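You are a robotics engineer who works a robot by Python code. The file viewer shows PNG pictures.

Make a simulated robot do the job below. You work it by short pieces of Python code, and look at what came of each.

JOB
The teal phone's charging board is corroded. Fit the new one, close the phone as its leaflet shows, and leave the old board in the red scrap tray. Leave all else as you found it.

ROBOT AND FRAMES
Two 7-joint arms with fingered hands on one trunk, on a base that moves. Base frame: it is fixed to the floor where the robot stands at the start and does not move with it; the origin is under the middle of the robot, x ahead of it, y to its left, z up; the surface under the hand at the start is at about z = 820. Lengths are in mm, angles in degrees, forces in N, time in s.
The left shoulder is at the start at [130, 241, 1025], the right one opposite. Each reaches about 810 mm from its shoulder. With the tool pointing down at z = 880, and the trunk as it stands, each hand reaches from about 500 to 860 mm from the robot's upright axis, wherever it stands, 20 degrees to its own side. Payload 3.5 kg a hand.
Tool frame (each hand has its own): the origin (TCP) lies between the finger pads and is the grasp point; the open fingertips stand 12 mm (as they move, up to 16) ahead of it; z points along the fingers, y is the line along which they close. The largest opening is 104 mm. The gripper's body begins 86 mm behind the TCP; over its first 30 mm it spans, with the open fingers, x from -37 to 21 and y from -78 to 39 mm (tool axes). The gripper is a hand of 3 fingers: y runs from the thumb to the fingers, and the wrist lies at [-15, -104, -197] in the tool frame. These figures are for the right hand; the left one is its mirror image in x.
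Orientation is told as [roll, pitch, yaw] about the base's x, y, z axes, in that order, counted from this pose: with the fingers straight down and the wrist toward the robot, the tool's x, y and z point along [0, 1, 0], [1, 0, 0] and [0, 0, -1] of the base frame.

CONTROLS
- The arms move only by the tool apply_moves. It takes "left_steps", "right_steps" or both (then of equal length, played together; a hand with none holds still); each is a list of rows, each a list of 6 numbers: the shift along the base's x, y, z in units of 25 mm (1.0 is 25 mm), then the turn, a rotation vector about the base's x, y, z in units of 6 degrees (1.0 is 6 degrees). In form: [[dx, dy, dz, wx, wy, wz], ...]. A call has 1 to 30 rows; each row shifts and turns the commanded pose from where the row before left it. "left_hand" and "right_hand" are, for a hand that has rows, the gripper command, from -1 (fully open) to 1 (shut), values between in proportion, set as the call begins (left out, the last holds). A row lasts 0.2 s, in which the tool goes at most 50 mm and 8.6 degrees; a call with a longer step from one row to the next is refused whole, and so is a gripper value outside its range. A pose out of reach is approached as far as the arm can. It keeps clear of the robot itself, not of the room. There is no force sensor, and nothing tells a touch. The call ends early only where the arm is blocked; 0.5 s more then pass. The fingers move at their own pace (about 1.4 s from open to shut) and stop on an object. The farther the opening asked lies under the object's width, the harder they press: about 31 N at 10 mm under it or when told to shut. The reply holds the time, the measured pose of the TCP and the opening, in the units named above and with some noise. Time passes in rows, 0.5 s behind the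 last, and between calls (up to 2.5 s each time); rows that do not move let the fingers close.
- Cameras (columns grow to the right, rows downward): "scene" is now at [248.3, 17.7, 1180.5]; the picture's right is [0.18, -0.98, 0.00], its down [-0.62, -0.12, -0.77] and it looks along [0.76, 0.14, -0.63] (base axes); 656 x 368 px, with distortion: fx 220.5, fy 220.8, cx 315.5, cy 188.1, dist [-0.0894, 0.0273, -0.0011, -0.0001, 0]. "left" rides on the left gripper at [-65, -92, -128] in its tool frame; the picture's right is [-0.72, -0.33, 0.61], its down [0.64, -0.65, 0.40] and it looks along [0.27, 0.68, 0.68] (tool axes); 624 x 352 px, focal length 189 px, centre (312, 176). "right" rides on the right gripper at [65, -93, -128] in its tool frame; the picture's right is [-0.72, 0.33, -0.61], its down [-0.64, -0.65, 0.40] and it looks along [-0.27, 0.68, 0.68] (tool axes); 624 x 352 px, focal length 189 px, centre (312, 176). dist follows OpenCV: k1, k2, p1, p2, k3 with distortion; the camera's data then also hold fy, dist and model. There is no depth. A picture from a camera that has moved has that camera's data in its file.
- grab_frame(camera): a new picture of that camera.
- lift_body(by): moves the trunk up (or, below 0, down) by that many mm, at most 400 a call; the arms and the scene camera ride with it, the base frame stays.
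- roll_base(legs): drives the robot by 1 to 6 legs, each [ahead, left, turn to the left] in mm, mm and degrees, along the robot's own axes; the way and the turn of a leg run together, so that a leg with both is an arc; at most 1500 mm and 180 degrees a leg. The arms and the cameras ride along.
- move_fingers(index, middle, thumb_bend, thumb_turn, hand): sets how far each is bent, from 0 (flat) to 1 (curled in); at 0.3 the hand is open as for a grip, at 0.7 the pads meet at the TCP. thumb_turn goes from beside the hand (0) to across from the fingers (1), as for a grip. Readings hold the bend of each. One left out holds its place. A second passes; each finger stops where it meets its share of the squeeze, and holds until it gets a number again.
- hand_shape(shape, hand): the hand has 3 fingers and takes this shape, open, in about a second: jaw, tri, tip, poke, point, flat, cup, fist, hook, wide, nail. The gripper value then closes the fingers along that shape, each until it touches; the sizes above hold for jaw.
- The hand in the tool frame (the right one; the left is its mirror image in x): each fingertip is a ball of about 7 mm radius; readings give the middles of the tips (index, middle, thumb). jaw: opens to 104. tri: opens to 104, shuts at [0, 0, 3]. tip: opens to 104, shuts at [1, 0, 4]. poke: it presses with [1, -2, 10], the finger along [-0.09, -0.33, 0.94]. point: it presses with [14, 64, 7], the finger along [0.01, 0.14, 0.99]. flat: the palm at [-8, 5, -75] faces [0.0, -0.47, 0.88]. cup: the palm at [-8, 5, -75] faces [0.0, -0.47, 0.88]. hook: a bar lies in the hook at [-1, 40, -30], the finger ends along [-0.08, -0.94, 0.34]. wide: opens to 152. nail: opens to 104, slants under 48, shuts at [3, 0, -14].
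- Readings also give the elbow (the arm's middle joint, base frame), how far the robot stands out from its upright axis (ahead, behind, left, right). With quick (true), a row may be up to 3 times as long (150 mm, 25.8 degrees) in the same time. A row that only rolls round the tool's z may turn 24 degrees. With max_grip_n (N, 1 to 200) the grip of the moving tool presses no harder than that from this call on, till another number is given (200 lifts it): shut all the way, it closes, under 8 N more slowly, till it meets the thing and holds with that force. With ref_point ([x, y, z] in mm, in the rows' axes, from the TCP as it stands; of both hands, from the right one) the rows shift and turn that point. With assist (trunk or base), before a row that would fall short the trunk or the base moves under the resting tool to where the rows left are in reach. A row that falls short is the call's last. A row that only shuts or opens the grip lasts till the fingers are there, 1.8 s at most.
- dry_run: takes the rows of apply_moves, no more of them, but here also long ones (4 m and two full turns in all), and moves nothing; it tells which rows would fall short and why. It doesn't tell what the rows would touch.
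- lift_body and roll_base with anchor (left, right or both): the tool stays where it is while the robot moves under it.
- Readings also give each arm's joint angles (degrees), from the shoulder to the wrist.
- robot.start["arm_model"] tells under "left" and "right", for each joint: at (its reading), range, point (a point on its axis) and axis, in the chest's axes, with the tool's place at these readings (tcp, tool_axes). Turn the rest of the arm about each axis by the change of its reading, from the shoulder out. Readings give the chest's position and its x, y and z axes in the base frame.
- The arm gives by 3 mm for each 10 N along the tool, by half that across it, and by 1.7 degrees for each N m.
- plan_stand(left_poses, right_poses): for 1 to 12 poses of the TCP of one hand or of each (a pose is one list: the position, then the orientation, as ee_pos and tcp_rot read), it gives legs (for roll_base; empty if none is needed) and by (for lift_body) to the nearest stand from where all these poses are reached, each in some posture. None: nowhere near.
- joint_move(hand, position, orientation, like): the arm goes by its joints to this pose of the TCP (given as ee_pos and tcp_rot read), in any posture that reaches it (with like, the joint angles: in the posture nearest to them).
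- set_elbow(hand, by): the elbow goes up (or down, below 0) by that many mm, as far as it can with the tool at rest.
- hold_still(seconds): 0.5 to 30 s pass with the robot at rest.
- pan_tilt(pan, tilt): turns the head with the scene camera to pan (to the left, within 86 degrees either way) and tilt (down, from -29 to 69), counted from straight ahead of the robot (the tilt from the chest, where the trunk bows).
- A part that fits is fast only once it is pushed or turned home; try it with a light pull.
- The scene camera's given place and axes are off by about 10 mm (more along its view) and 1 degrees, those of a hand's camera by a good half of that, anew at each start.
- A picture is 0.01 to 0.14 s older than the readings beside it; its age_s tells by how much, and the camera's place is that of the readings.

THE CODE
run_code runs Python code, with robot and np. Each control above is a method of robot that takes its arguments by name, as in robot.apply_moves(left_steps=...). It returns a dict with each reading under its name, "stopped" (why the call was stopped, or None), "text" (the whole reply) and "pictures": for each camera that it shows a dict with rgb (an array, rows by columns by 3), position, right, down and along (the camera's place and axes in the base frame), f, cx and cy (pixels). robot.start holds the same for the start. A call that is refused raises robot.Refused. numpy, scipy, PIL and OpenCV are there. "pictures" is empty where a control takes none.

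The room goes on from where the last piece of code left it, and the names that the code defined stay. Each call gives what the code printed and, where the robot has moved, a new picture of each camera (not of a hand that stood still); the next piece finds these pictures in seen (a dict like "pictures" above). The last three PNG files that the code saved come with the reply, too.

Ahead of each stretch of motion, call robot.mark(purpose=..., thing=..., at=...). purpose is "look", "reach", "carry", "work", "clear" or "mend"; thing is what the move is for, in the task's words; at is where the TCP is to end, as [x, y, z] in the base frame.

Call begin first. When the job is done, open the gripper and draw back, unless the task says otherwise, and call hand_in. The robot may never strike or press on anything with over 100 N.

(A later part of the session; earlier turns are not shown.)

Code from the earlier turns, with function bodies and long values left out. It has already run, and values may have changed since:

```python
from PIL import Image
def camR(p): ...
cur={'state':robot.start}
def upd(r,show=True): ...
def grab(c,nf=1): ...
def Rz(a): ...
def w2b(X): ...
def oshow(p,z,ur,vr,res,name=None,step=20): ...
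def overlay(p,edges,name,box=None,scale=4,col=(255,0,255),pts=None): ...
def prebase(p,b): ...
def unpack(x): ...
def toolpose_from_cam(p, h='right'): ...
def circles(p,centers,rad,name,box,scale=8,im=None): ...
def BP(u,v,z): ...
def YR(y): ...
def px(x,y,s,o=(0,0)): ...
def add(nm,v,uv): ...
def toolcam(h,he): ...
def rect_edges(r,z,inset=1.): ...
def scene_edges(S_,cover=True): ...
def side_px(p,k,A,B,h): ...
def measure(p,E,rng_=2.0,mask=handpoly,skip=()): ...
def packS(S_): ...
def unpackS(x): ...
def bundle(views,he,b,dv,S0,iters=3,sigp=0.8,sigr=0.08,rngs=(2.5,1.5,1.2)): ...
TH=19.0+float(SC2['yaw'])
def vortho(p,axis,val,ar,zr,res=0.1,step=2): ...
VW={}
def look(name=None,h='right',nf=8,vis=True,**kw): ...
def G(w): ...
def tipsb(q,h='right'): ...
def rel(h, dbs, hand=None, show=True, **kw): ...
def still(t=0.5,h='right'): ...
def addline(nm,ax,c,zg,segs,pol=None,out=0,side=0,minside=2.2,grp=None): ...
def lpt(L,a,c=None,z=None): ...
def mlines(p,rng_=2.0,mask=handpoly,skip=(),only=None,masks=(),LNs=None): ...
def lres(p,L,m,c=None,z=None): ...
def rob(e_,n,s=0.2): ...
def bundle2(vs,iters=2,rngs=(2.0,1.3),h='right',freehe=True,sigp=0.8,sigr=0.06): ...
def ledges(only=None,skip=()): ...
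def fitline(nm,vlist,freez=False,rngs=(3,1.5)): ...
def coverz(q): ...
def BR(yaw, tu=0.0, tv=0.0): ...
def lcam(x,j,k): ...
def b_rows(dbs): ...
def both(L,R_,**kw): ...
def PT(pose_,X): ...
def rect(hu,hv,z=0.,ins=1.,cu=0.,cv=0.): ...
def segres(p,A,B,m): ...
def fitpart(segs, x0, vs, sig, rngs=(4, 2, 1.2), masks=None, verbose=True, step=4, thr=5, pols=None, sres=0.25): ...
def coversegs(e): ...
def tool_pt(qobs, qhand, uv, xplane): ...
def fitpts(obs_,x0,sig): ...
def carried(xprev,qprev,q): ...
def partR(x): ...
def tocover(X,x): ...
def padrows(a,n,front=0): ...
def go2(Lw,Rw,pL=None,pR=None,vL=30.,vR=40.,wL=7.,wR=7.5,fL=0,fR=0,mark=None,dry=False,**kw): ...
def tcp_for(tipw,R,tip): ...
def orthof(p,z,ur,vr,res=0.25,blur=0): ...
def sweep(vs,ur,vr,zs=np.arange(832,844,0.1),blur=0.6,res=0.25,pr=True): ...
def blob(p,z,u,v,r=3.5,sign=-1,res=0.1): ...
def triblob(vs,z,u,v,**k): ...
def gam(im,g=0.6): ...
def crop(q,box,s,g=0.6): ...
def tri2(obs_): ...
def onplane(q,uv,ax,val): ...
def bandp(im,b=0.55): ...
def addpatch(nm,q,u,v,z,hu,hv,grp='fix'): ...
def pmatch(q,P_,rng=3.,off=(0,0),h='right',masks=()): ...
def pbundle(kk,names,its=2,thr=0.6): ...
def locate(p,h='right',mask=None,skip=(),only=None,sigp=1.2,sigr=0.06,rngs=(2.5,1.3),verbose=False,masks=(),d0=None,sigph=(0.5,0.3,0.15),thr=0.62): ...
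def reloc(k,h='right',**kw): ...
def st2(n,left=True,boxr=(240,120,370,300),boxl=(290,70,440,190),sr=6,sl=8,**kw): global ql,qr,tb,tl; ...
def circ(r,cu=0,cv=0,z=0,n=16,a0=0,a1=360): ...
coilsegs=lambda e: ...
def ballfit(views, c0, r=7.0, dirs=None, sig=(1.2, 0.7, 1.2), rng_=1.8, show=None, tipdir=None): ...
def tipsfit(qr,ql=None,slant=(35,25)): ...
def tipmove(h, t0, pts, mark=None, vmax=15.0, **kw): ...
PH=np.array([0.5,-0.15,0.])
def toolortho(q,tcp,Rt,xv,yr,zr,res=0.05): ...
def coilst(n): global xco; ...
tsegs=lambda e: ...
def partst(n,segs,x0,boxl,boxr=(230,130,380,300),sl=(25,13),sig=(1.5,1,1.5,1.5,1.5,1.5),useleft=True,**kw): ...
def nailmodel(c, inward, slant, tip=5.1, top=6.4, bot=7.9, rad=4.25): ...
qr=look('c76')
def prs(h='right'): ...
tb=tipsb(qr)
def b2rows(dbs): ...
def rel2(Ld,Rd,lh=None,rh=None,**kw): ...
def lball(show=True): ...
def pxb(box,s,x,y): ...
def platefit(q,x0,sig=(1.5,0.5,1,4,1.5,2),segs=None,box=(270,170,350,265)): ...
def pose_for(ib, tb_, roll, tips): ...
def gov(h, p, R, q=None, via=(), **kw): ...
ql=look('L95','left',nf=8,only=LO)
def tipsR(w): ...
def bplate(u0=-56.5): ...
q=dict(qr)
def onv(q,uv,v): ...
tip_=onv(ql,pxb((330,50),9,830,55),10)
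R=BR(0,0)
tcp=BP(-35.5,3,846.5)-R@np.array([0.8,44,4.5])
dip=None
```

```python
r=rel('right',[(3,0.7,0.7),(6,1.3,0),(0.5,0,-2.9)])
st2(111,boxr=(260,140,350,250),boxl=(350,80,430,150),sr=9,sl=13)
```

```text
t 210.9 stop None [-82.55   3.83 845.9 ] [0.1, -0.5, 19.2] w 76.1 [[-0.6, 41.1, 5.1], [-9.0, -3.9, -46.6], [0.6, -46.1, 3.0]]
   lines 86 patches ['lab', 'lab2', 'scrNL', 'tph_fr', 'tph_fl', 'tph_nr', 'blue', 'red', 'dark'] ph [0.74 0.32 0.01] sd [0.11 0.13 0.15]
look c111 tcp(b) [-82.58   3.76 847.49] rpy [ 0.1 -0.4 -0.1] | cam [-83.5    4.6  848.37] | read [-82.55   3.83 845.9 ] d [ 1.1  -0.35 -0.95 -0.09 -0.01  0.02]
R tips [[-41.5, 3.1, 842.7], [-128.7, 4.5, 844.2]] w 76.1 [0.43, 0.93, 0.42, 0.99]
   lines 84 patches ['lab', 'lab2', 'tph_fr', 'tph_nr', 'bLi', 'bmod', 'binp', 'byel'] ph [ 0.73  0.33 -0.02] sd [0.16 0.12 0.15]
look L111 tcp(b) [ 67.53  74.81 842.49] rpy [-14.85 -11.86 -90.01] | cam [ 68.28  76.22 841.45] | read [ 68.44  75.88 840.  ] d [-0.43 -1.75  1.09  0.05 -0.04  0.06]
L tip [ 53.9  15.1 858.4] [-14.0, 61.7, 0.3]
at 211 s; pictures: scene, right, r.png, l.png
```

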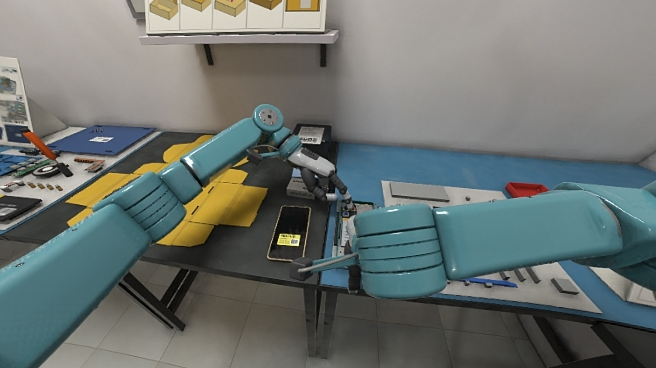

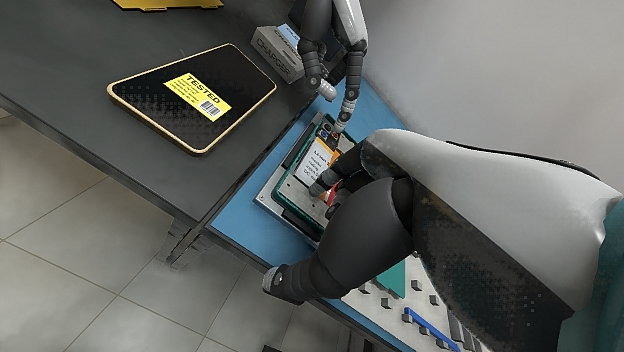

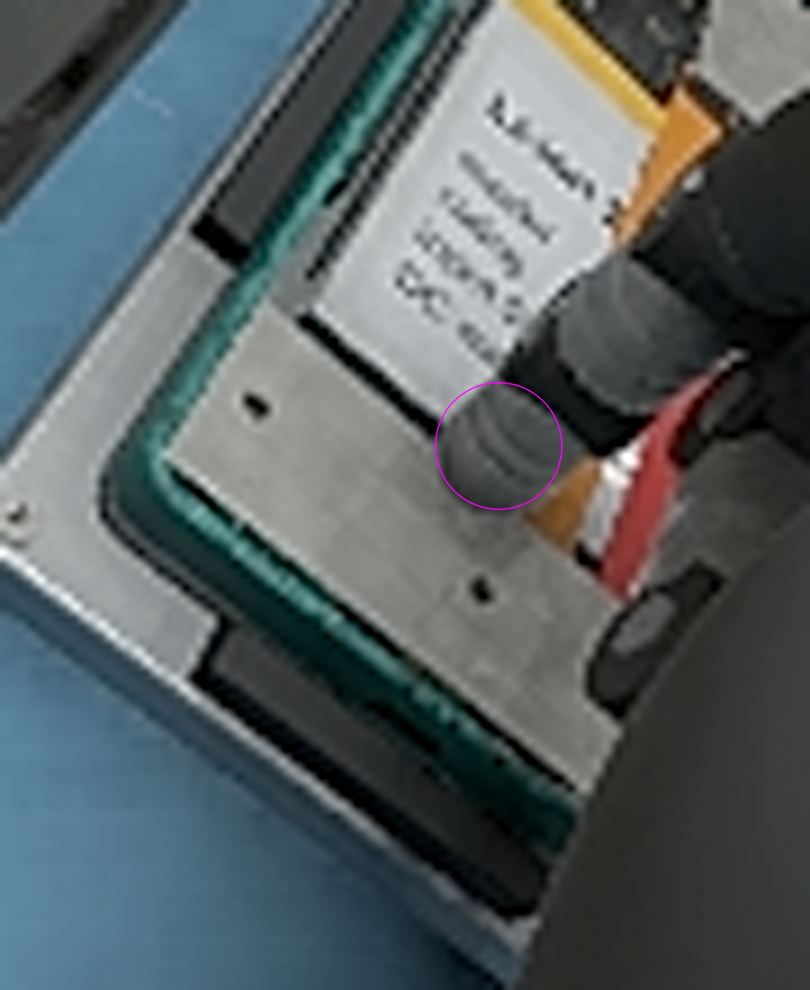

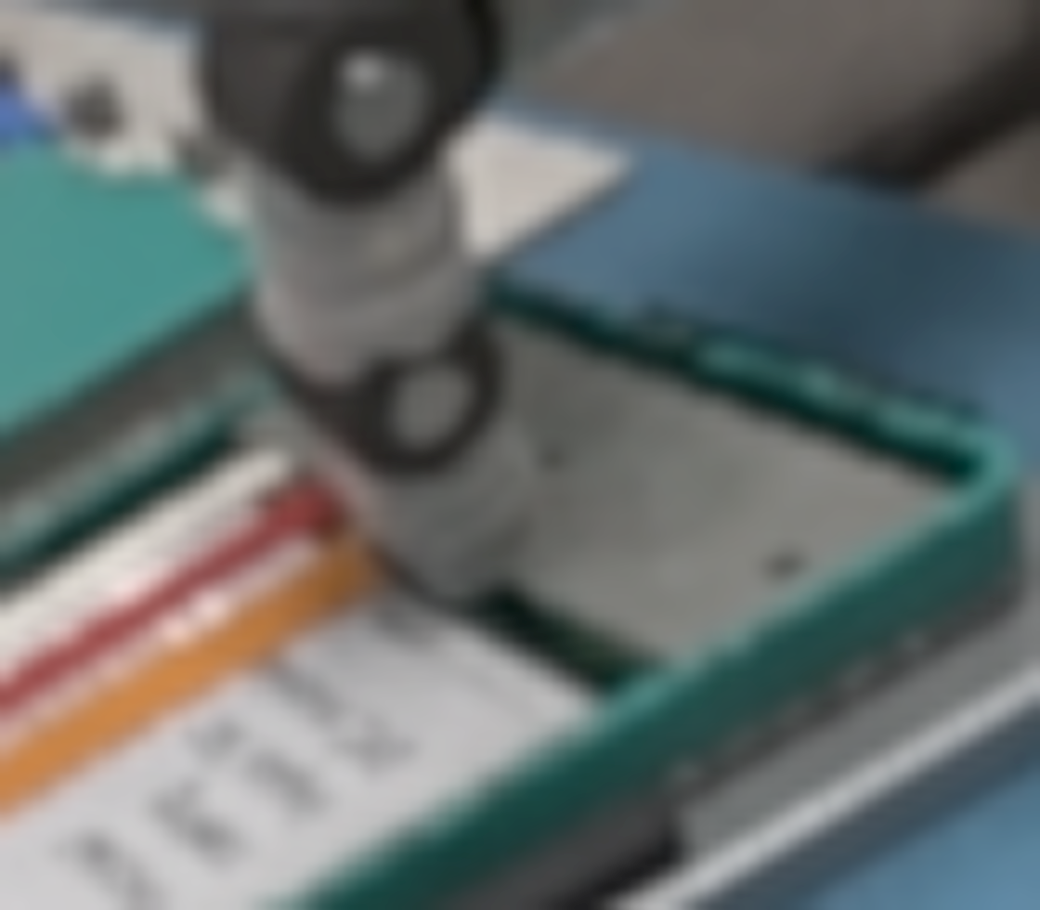

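```python
r=rel('right',[(-4,0,-0.5),(-4,0,0),(-3,0,0)])
st2(112,boxr=(260,140,350,250),boxl=(350,80,430,150),sr=9,sl=13);bplate()
```

```text
t 212.0 stop None [-92.69   5.15 844.6 ] [0.1, -0.4, 19.1] w 78.8 [[1.4, 51.9, 2.7], [-9.0, -3.9, -46.6], [0.6, -46.1, 3.0]]
   lines 83 patches ['lab', 'lab2', 'scrNL', 'tph_fr', 'tph_fl', 'tph_nr', 'blue', 'red', 'dark'] ph [ 0.59  0.33 -0.02] sd [0.12 0.16 0.17]
look c112 tcp(b) [-92.16   4.81 845.18] rpy [ 0.15 -0.27 -0.19] | cam [-92.57   5.63 844.58] | read [-92.69   5.15 844.6 ] d [ 0.56 -0.57  0.51 -0.06 -0.03  0.04]
R tips [[-40.2, 6.0, 842.7], [-138.2, 5.6, 842.0]] w 78.8 [0.35, 0.93, 0.42, 0.99]
   lines 85 patches ['lab', 'lab2', 'scrNL', 'tph_fr', 'tph_nr', 'bLi', 'bmod', 'binp'] ph [0.74 0.22 0.03] sd [0.16 0.12 0.15]
look L112 tcp(b) [ 68.06  75.03 842.47] rpy [-14.9  -11.85 -89.97] | cam [ 68.73  76.36 841.35] | read [ 68.92  76.03 839.9 ] d [-0.36 -1.69  1.2   0.06 -0.02  0.08]
L tip [ 54.5  15.3 858.4] [-14.0, 61.7, 0.3]
hole [-56.49  27.86 838.9 ] [-56.46  27.81 838.9 ]
at 212 s; pictures: scene, right, r.png, l.png
```

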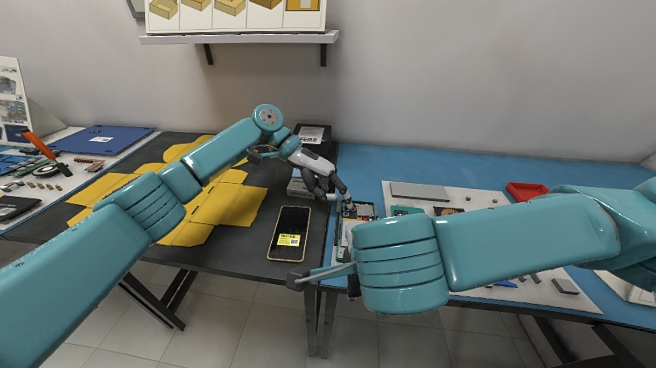

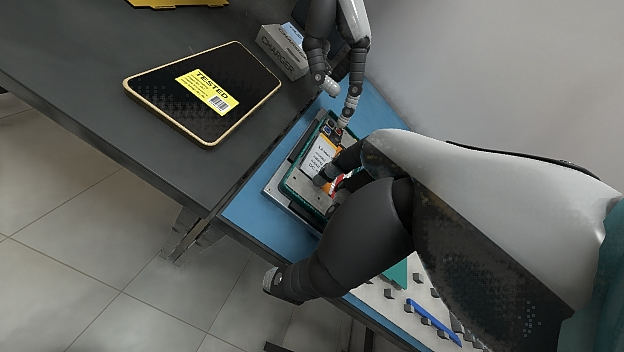

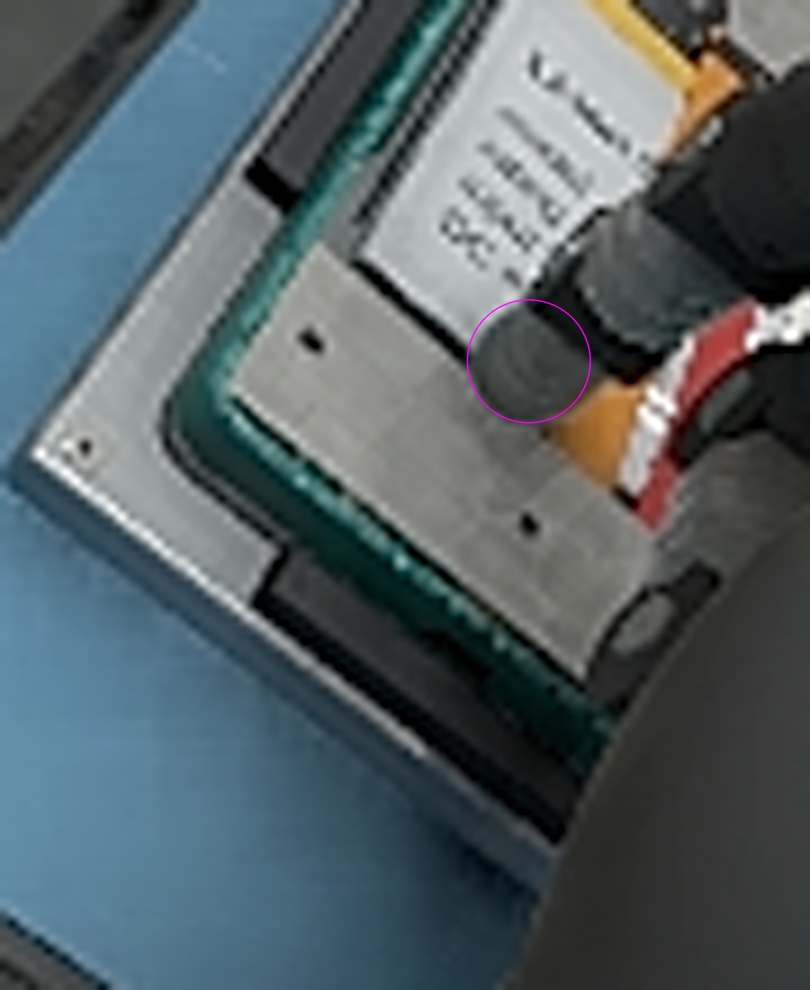

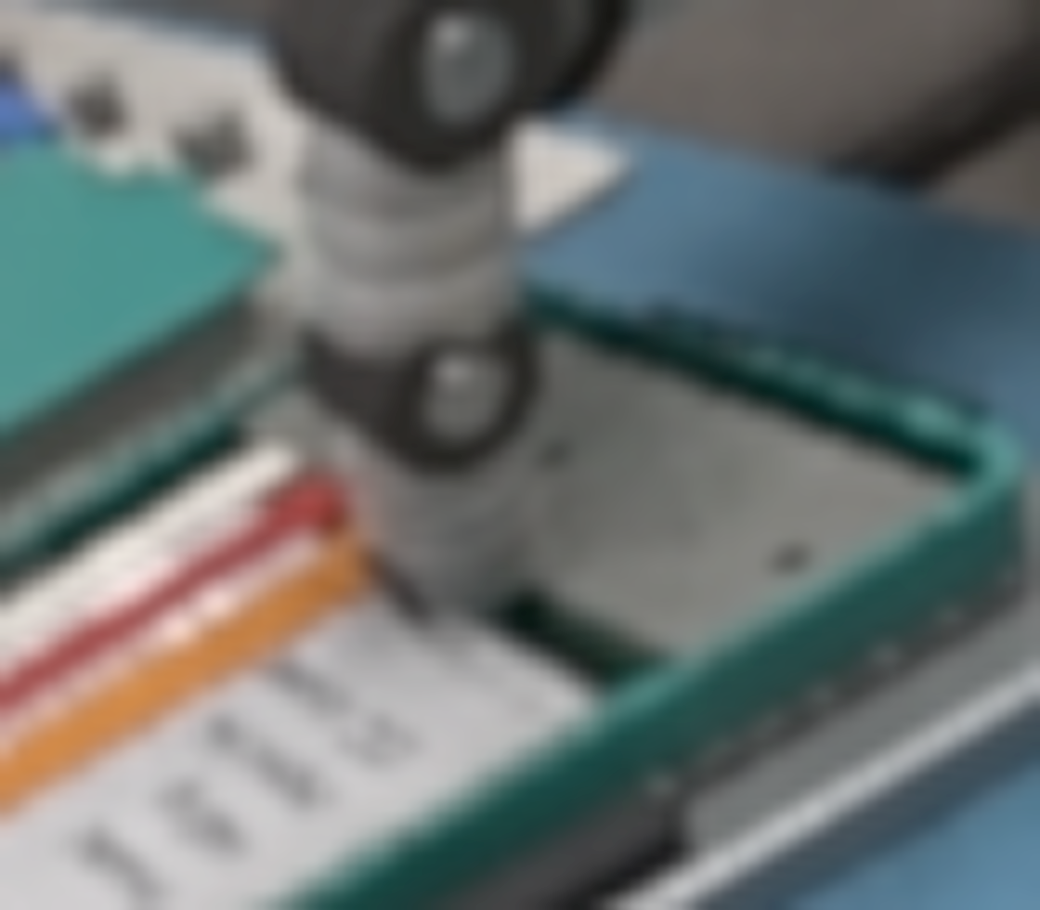

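```python
rel('right',[(4,0,1.5),(2,0,6)],show=False)
r=upd(robot.hand_shape(shape='nail',hand='right'),False);prs()
q=dict(qr);q['tcp']=qr['tcp']+Rz(TH)@np.array([6,0,7.5])
R=BR(0,-5.5);tips=tipsR(30);tcp=BP(-34.5,5.5,848)-R@tips[0];print(w2b(tcp),w2b(tcp+R@tips[1]))
r=gov('right',tcp+[0,0,16],R,q,vmax=10,wmax=3,hand=G(30),max_grip_n=20,mark=('reach','bottom plate'))
r=rel('right',[(0,0,0),(0,0,-3),(0,0,-7),(0,0,-6)])
st2(113,boxr=(270,150,360,260),boxl=(340,70,430,150),sr=9,sl=12);bl=tipsfit(qr,ql,(18,18));print(bl.round(1))
```

```text
t 213.8 [-86.59   4.4  850.7 ] [0.1, 0.0, 19.2] w 101.1 [[0.1, 57.1, 3.4], [-9.0, -3.9, -46.6], [0.0, -59.2, 2.3]] [0.31, 0.93, 0.33, 0.97]
[-57.57   3.43 836.36] [-78.86   5.32 853.68]
t 215.0 [-57.89   3.17 851.7 ] [-0.2, 5.5, 19.2] w 46.9 [[0.9, 27.4, -11.5], [-9.0, -3.9, -46.6], [1.4, -27.8, -13.8]] [0.62, 0.93, 0.4, 1.0]
t 216.5 stop None [-57.13   3.22 834.9 ] [-0.2, 5.5, 19.2] w 30.2 [[1.7, 22.1, -14.1], [-9.0, -3.9, -46.6], [2.1, -23.2, -14.9]]
   lines 88 patches ['lab', 'lab2', 'scrNL', 'tph_fr', 'tph_fl', 'tph_nr', 'blue', 'red', 'dark'] ph [ 0.07  0.33 -0.08] sd [0.11 0.13 0.1 ]
look c113 tcp(b) [-57.61   2.81 835.58] rpy [-0.13  5.53 -0.01] | cam [-57.01   3.29 835.47] | read [-57.13   3.22 834.9 ] d [-0.61 -0.52 -0.05 -0.07 -0.08  0.02]
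R tips [[-34.3, 4.5, 847.5], [-79.3, 4.9, 852.6]] w 30.2 [0.7, 0.93, 0.5, 1.0]
   lines 75 patches ['lab', 'lab2', 'scrNL', 'tph_fr', 'tph_nr', 'bLi', 'bmod'] ph [0.2  0.11 0.08] sd [0.16 0.12 0.15]
look L113 tcp(b) [ 68.11  74.92 841.94] rpy [-14.94 -11.86 -90.03] | cam [ 68.97  76.22 840.62] | read [ 69.11  75.96 839.2 ] d [-0.49 -1.64  1.37  0.05 -0.03  0.03]
L tip [ 54.5  15.2 857.9] [-14.0, 61.7, 0.3]
[[-35.2   4.7 848. ]
 [-78.8   4.5 853.1]]
at 217 s; pictures: scene, right, r.png, l.png
```

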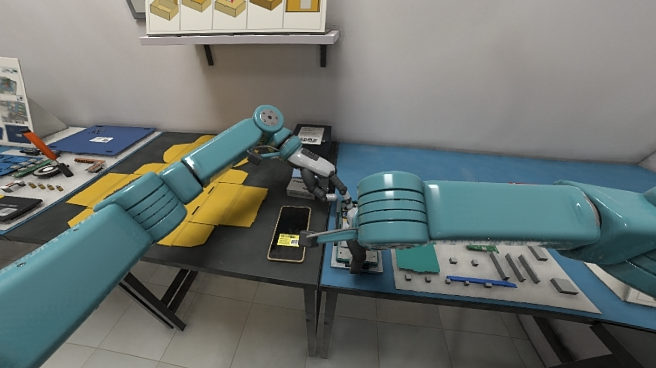

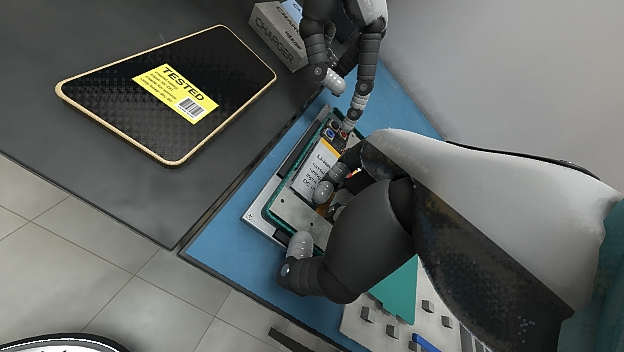

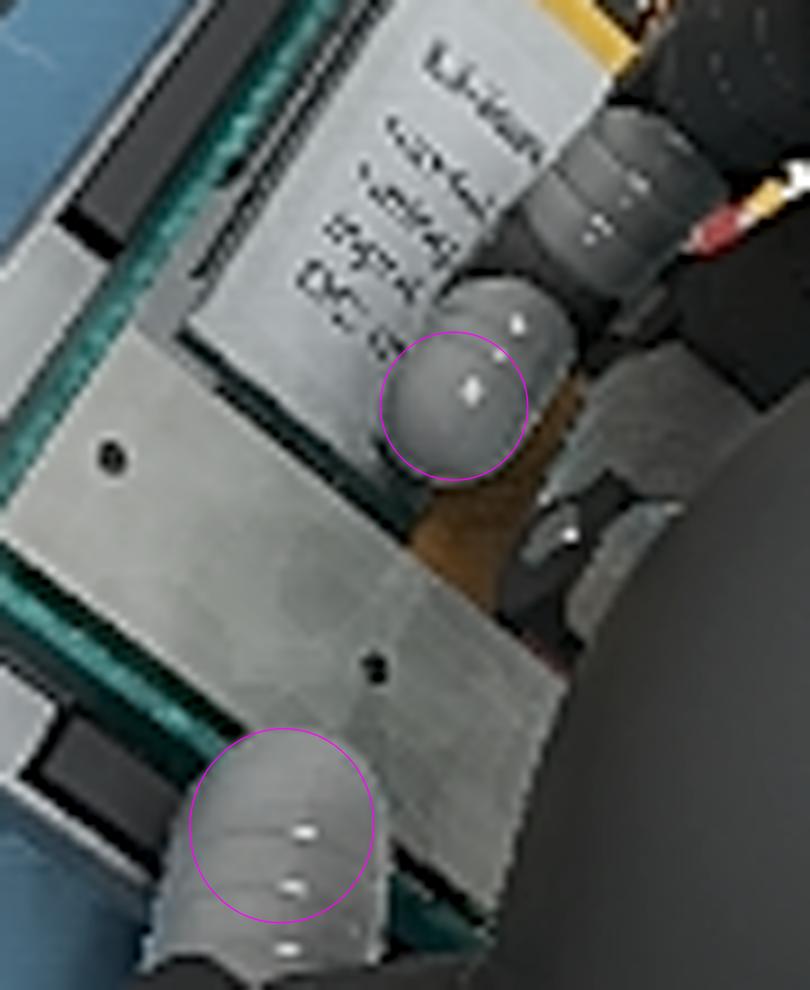

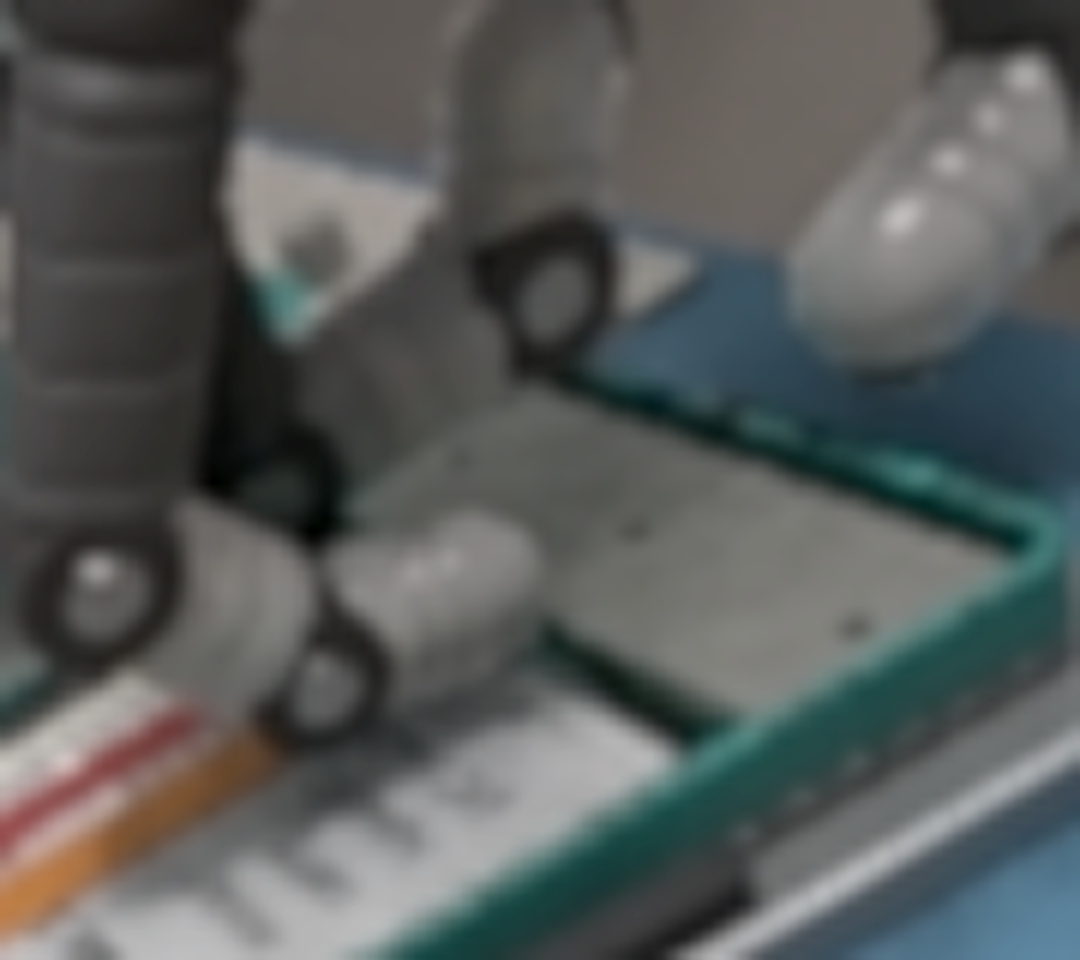

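```python
robot.mark(purpose='work',thing='bottom plate (lever its far edge)',at=[float(a) for a in BP(-59.5,3,831)])
r=rel('right',[(-1.5,0.3,-2.6),(-0.5,0,-2.2)])
r=rel('right',[(0,0,0),(0,0,0),(0,0,0)],hand=G(15),max_grip_n=10)
st2(114,boxr=(270,150,360,260),boxl=(340,70,430,150),sr=9,sl=12);bl=tipsfit(qr,ql,(12,14));print(bl.round(1));bplate()
oshow(qr,838.9,(-85,-15),(-50,45),0.12,'a.png',10);
```

```text
t 217.2 stop None [-60.47   2.16 830.8 ] [-0.2, 5.4, 19.2] w 30.2 [[1.7, 22.1, -14.1], [-9.0, -3.9, -46.6], [2.1, -23.2, -14.9]]
t 219.8 stop None [-56.72   3.18 830.6 ] [-0.1, 5.7, 19.4] w 17.6 [[2.2, 18.7, -14.4], [-9.3, -2.2, -58.8], [3.3, -11.2, -17.4]]
   lines 89 patches ['lab', 'lab2', 'scrNL', 'tph_fr', 'tph_fl', 'tph_nr', 'blue', 'red', 'dark'] ph [ 0.21  0.4  -0.07] sd [0.1 0.1 0.1]
look c114 tcp(b) [-57.17   2.53 831.4 ] rpy [-0.18  5.7   0.05] | cam [-57.91   3.99 831.88] | read [-56.72   3.18 830.6 ] d [ 1.01 -1.28 -0.55  0.01 -0.06  0.07]
R tips [[-37.1, 4.8, 843.9], [-66.6, 5.9, 849.8]] w 17.6 [0.72, 1.0, 0.5, 1.0]
   lines 75 patches ['lab', 'lab2', 'tph_fr', 'tph_nr', 'bLi', 'bmod', 'binp'] ph [0.03 0.33 0.01] sd [0.17 0.13 0.16]
look L114 tcp(b) [ 68.72  74.81 841.54] rpy [-15.06 -11.87 -90.08] | cam [ 69.07  76.24 840.22] | read [ 68.15  75.03 839.  ] d [-0.01 -1.57  1.33  0.04 -0.04  0.03]
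L tip [ 55.   15.1 857.5] [-14.0, 61.7, 0.3]
[[-38.7   4.6 843.3]
 [-66.2   5.4 850.9]]
hole [-56.85  27.75 838.9 ] [-56.56  27.65 838.9 ]
at 220 s; pictures: scene, right, r.png, l.png, a.png
```

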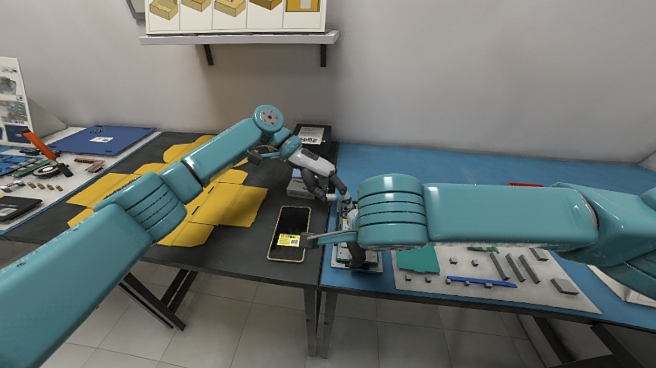

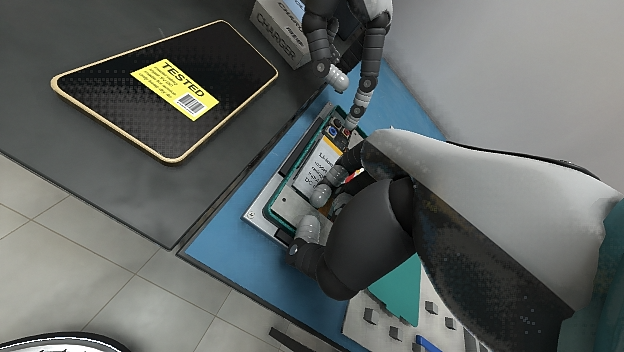

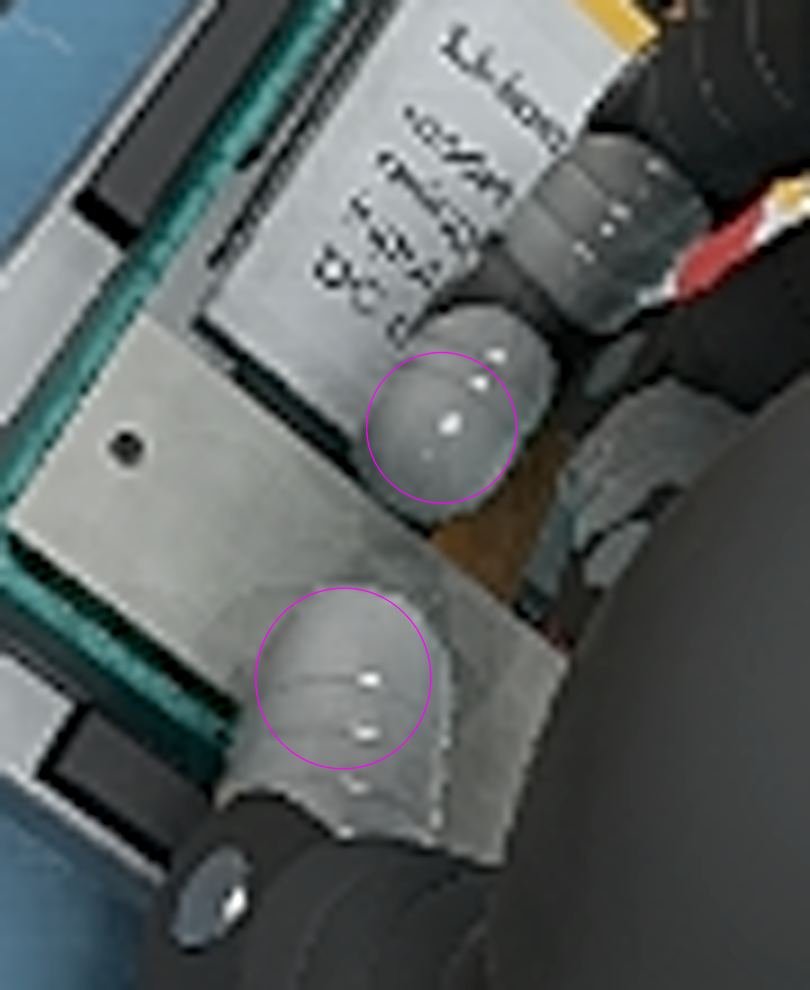

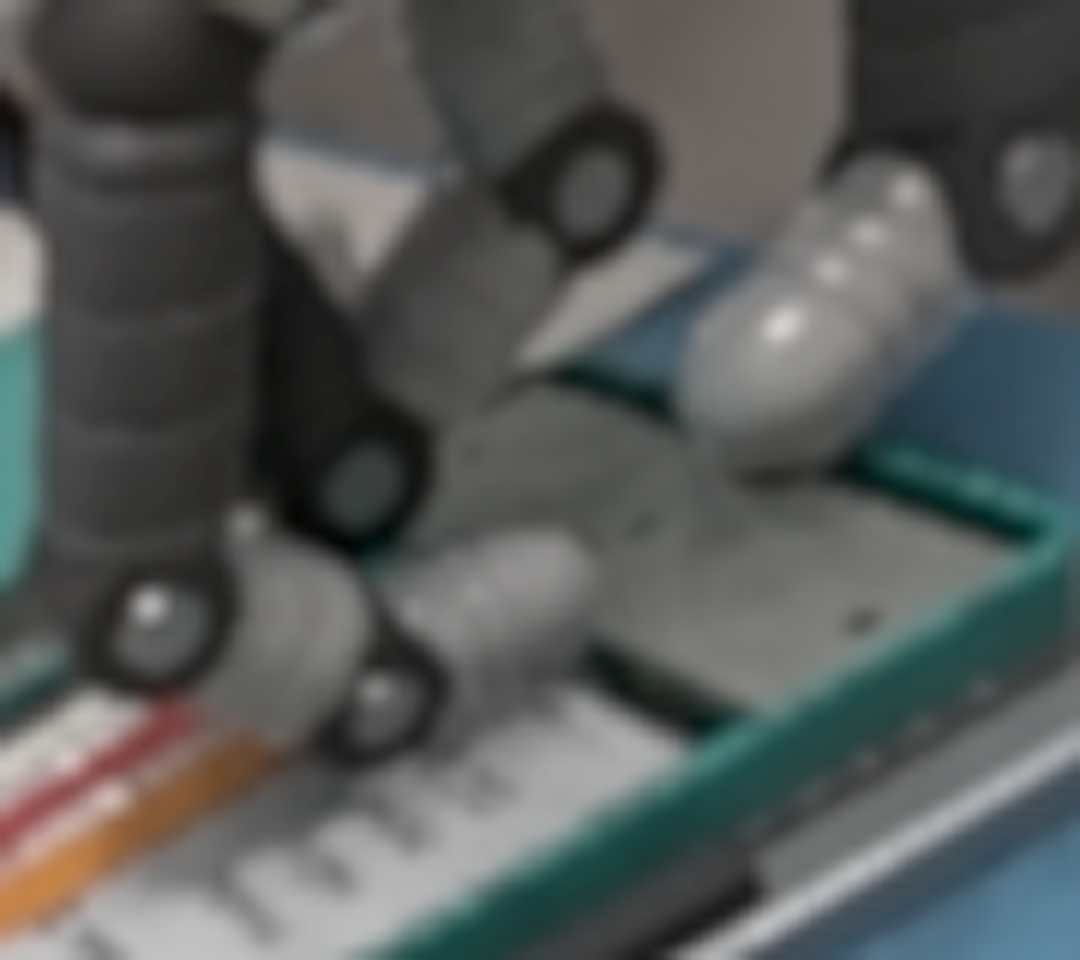

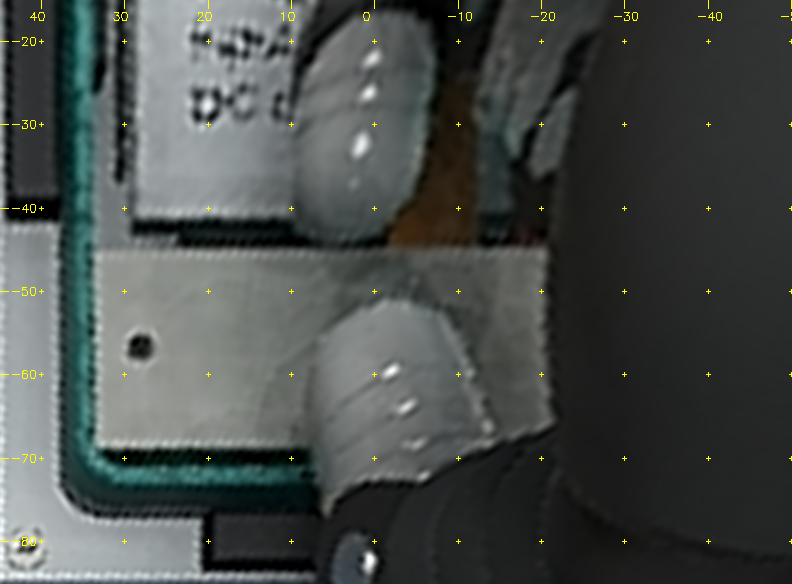

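```python
PH[:]=[0.15,0.35,0]
piv=BP(-72,5,841)-qr['tcp']
r=rel('right',[(1.0,0,0),(0,0,-0.3,0,-2,0),(0,0,-0.3,0,-2.5,0),(0,0,-0.2,0,-2,0)],ref_point=[float(a) for a in piv],max_grip_n=6)
st2(115,boxr=(270,150,360,260),boxl=(340,70,430,150),sr=9,sl=12);bl=tipsfit(qr,ql,(16,10));print(bl.round(1));bplate(-58)
oshow(qr,838.9,(-85,-15),(-50,45),0.12,'a.png',10);
```

```text
t 221.8 stop None [-58.14   3.67 831.6 ] [0.1, -0.5, 19.7] w 16.2 [[2.7, 14.5, -14.0], [-9.1, -4.0, -48.1], [2.9, -16.9, -15.3]]
   lines 86 patches ['lab', 'lab2', 'scrNL', 'tph_fr', 'tph_fl', 'tph_nr', 'blue', 'red', 'dark'] ph [ 0.08  0.53 -0.03] sd [0.09 0.09 0.1 ]
look c115 tcp(b) [-57.39   4.02 832.35] rpy [ 0.08 -0.44  0.3 ] | cam [-57.42   4.21 832.93] | read [-58.14   3.67 831.6 ] d [ 0.09 -0.16 -0.58  0.01 -0.   -0.01]
R tips [[-43.0, 6.8, 846.5], [-74.4, 6.8, 847.5]] w 16.2 [0.73, 0.93, 0.5, 1.0]
   lines 76 patches ['lab', 'lab2', 'scrNL', 'tph_fr', 'tph_nr', 'bLi', 'bmod', 'byel'] ph [0.18 0.13 0.08] sd [0.17 0.13 0.16]
look L115 tcp(b) [ 67.95  74.96 842.24] rpy [-14.93 -11.89 -90.03] | cam [ 68.02  74.63 841.44] | read [ 69.17  75.83 841.6 ] d [-0.3   0.09  0.9   0.08 -0.04  0.03]
L tip [ 54.3  15.3 858.2] [-14.0, 61.7, 0.3]
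[[-43.6   7.  846.5]
 [-73.7   6.4 848.4]]
hole [-56.6   27.57 838.9 ] [-56.45  27.9  838.9 ]
at 222 s; pictures: scene, right, r.png, l.png, a.png
```

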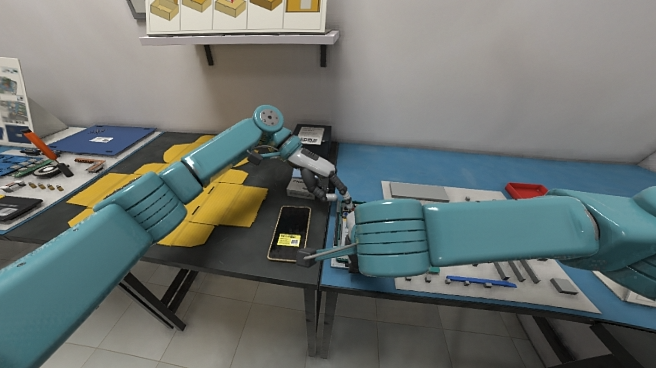

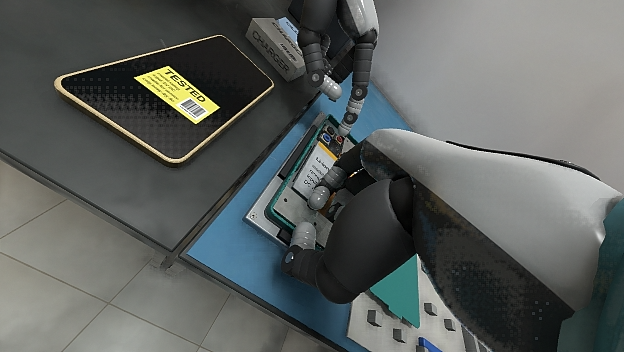

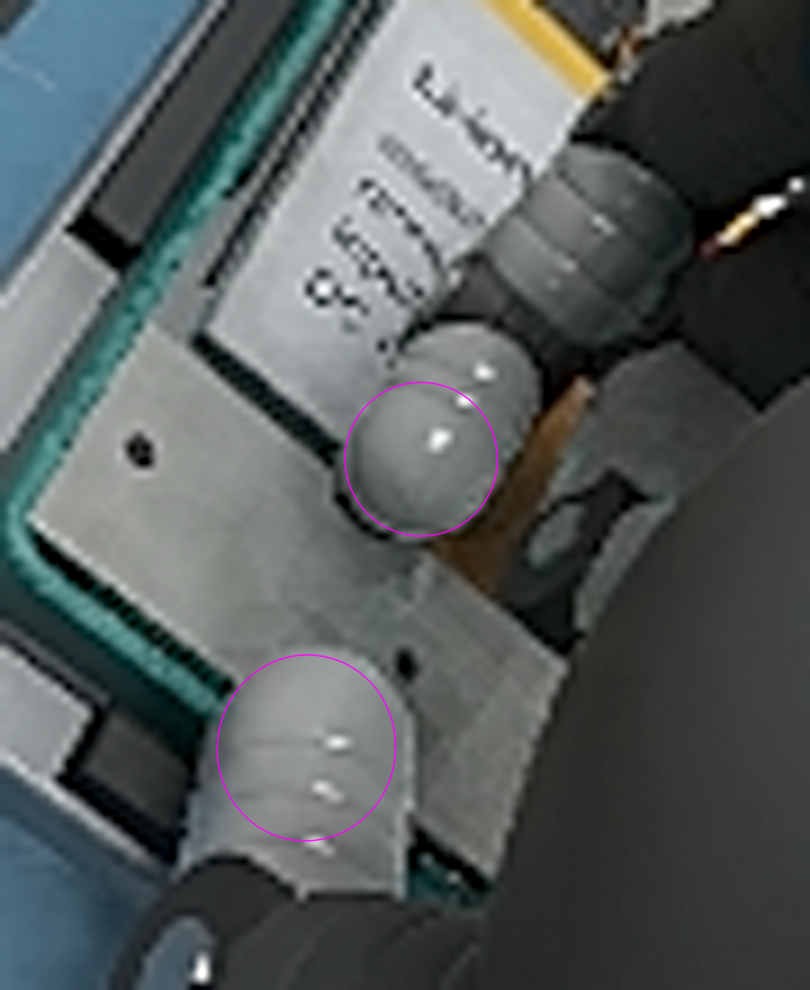

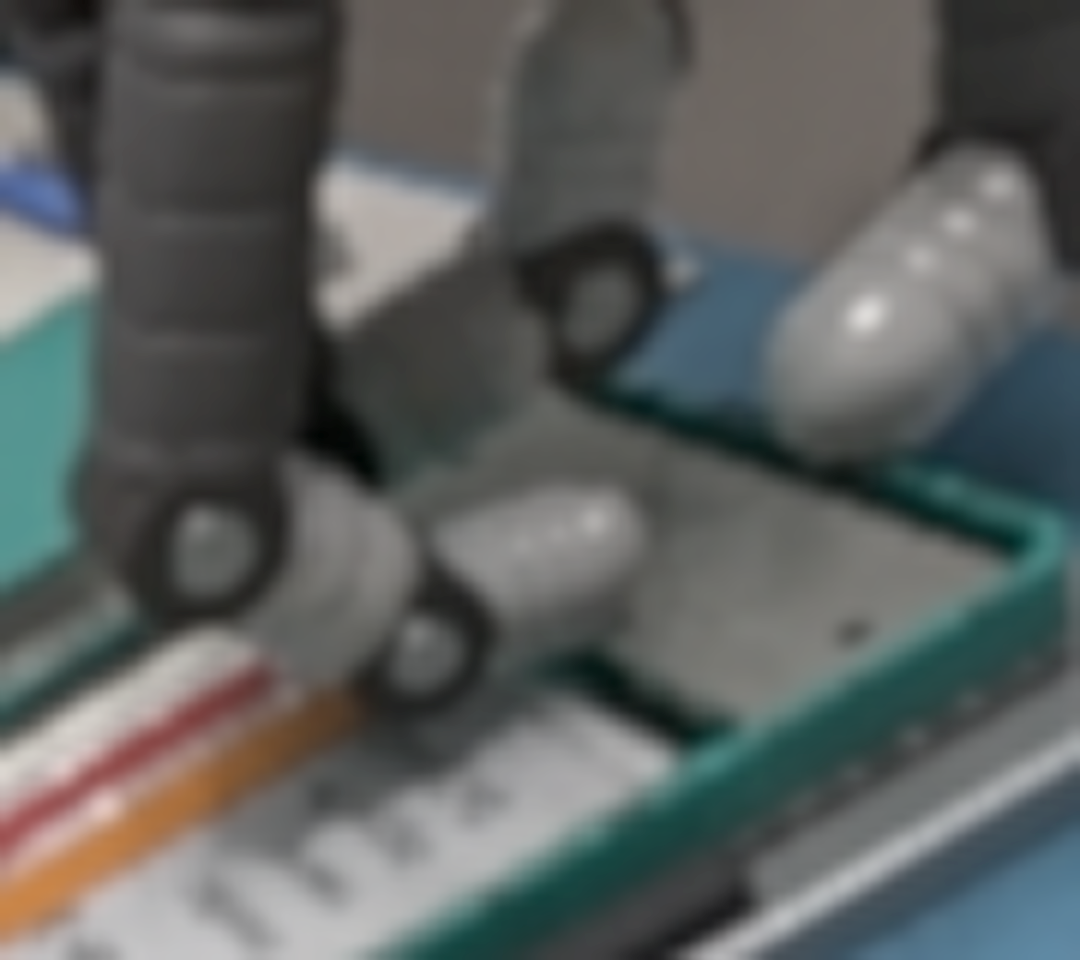

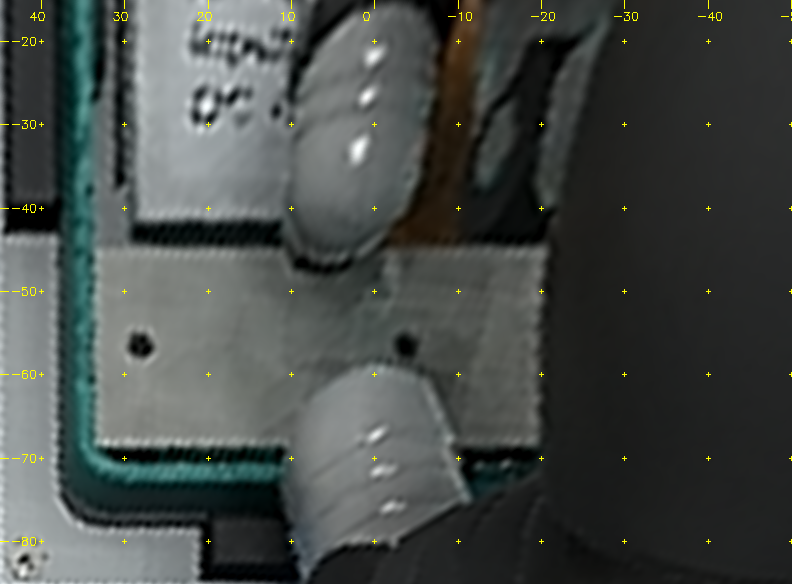

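```python
import inspect
qs=grab('scene') if True else None
print(type(qs), qs.keys() if hasattr(qs,'keys') else None)
Image.fromarray(overlay(VW['c115'],[],None,None,2)).save('r.png')
Image.fromarray(overlay(VW['L115'],[],None,None,2)).save('l.png')
Image.fromarray(overlay(qs,[],None,None,2)).save('s.png')
```

```text
<class 'dict'> dict_keys(['position', 'right', 'down', 'along', 'f', 'cx', 'cy', 'fy', 'dist', 'model', 'age_s', 'rgb'])
at 222 s; pictures: r.png, l.png, s.png
```

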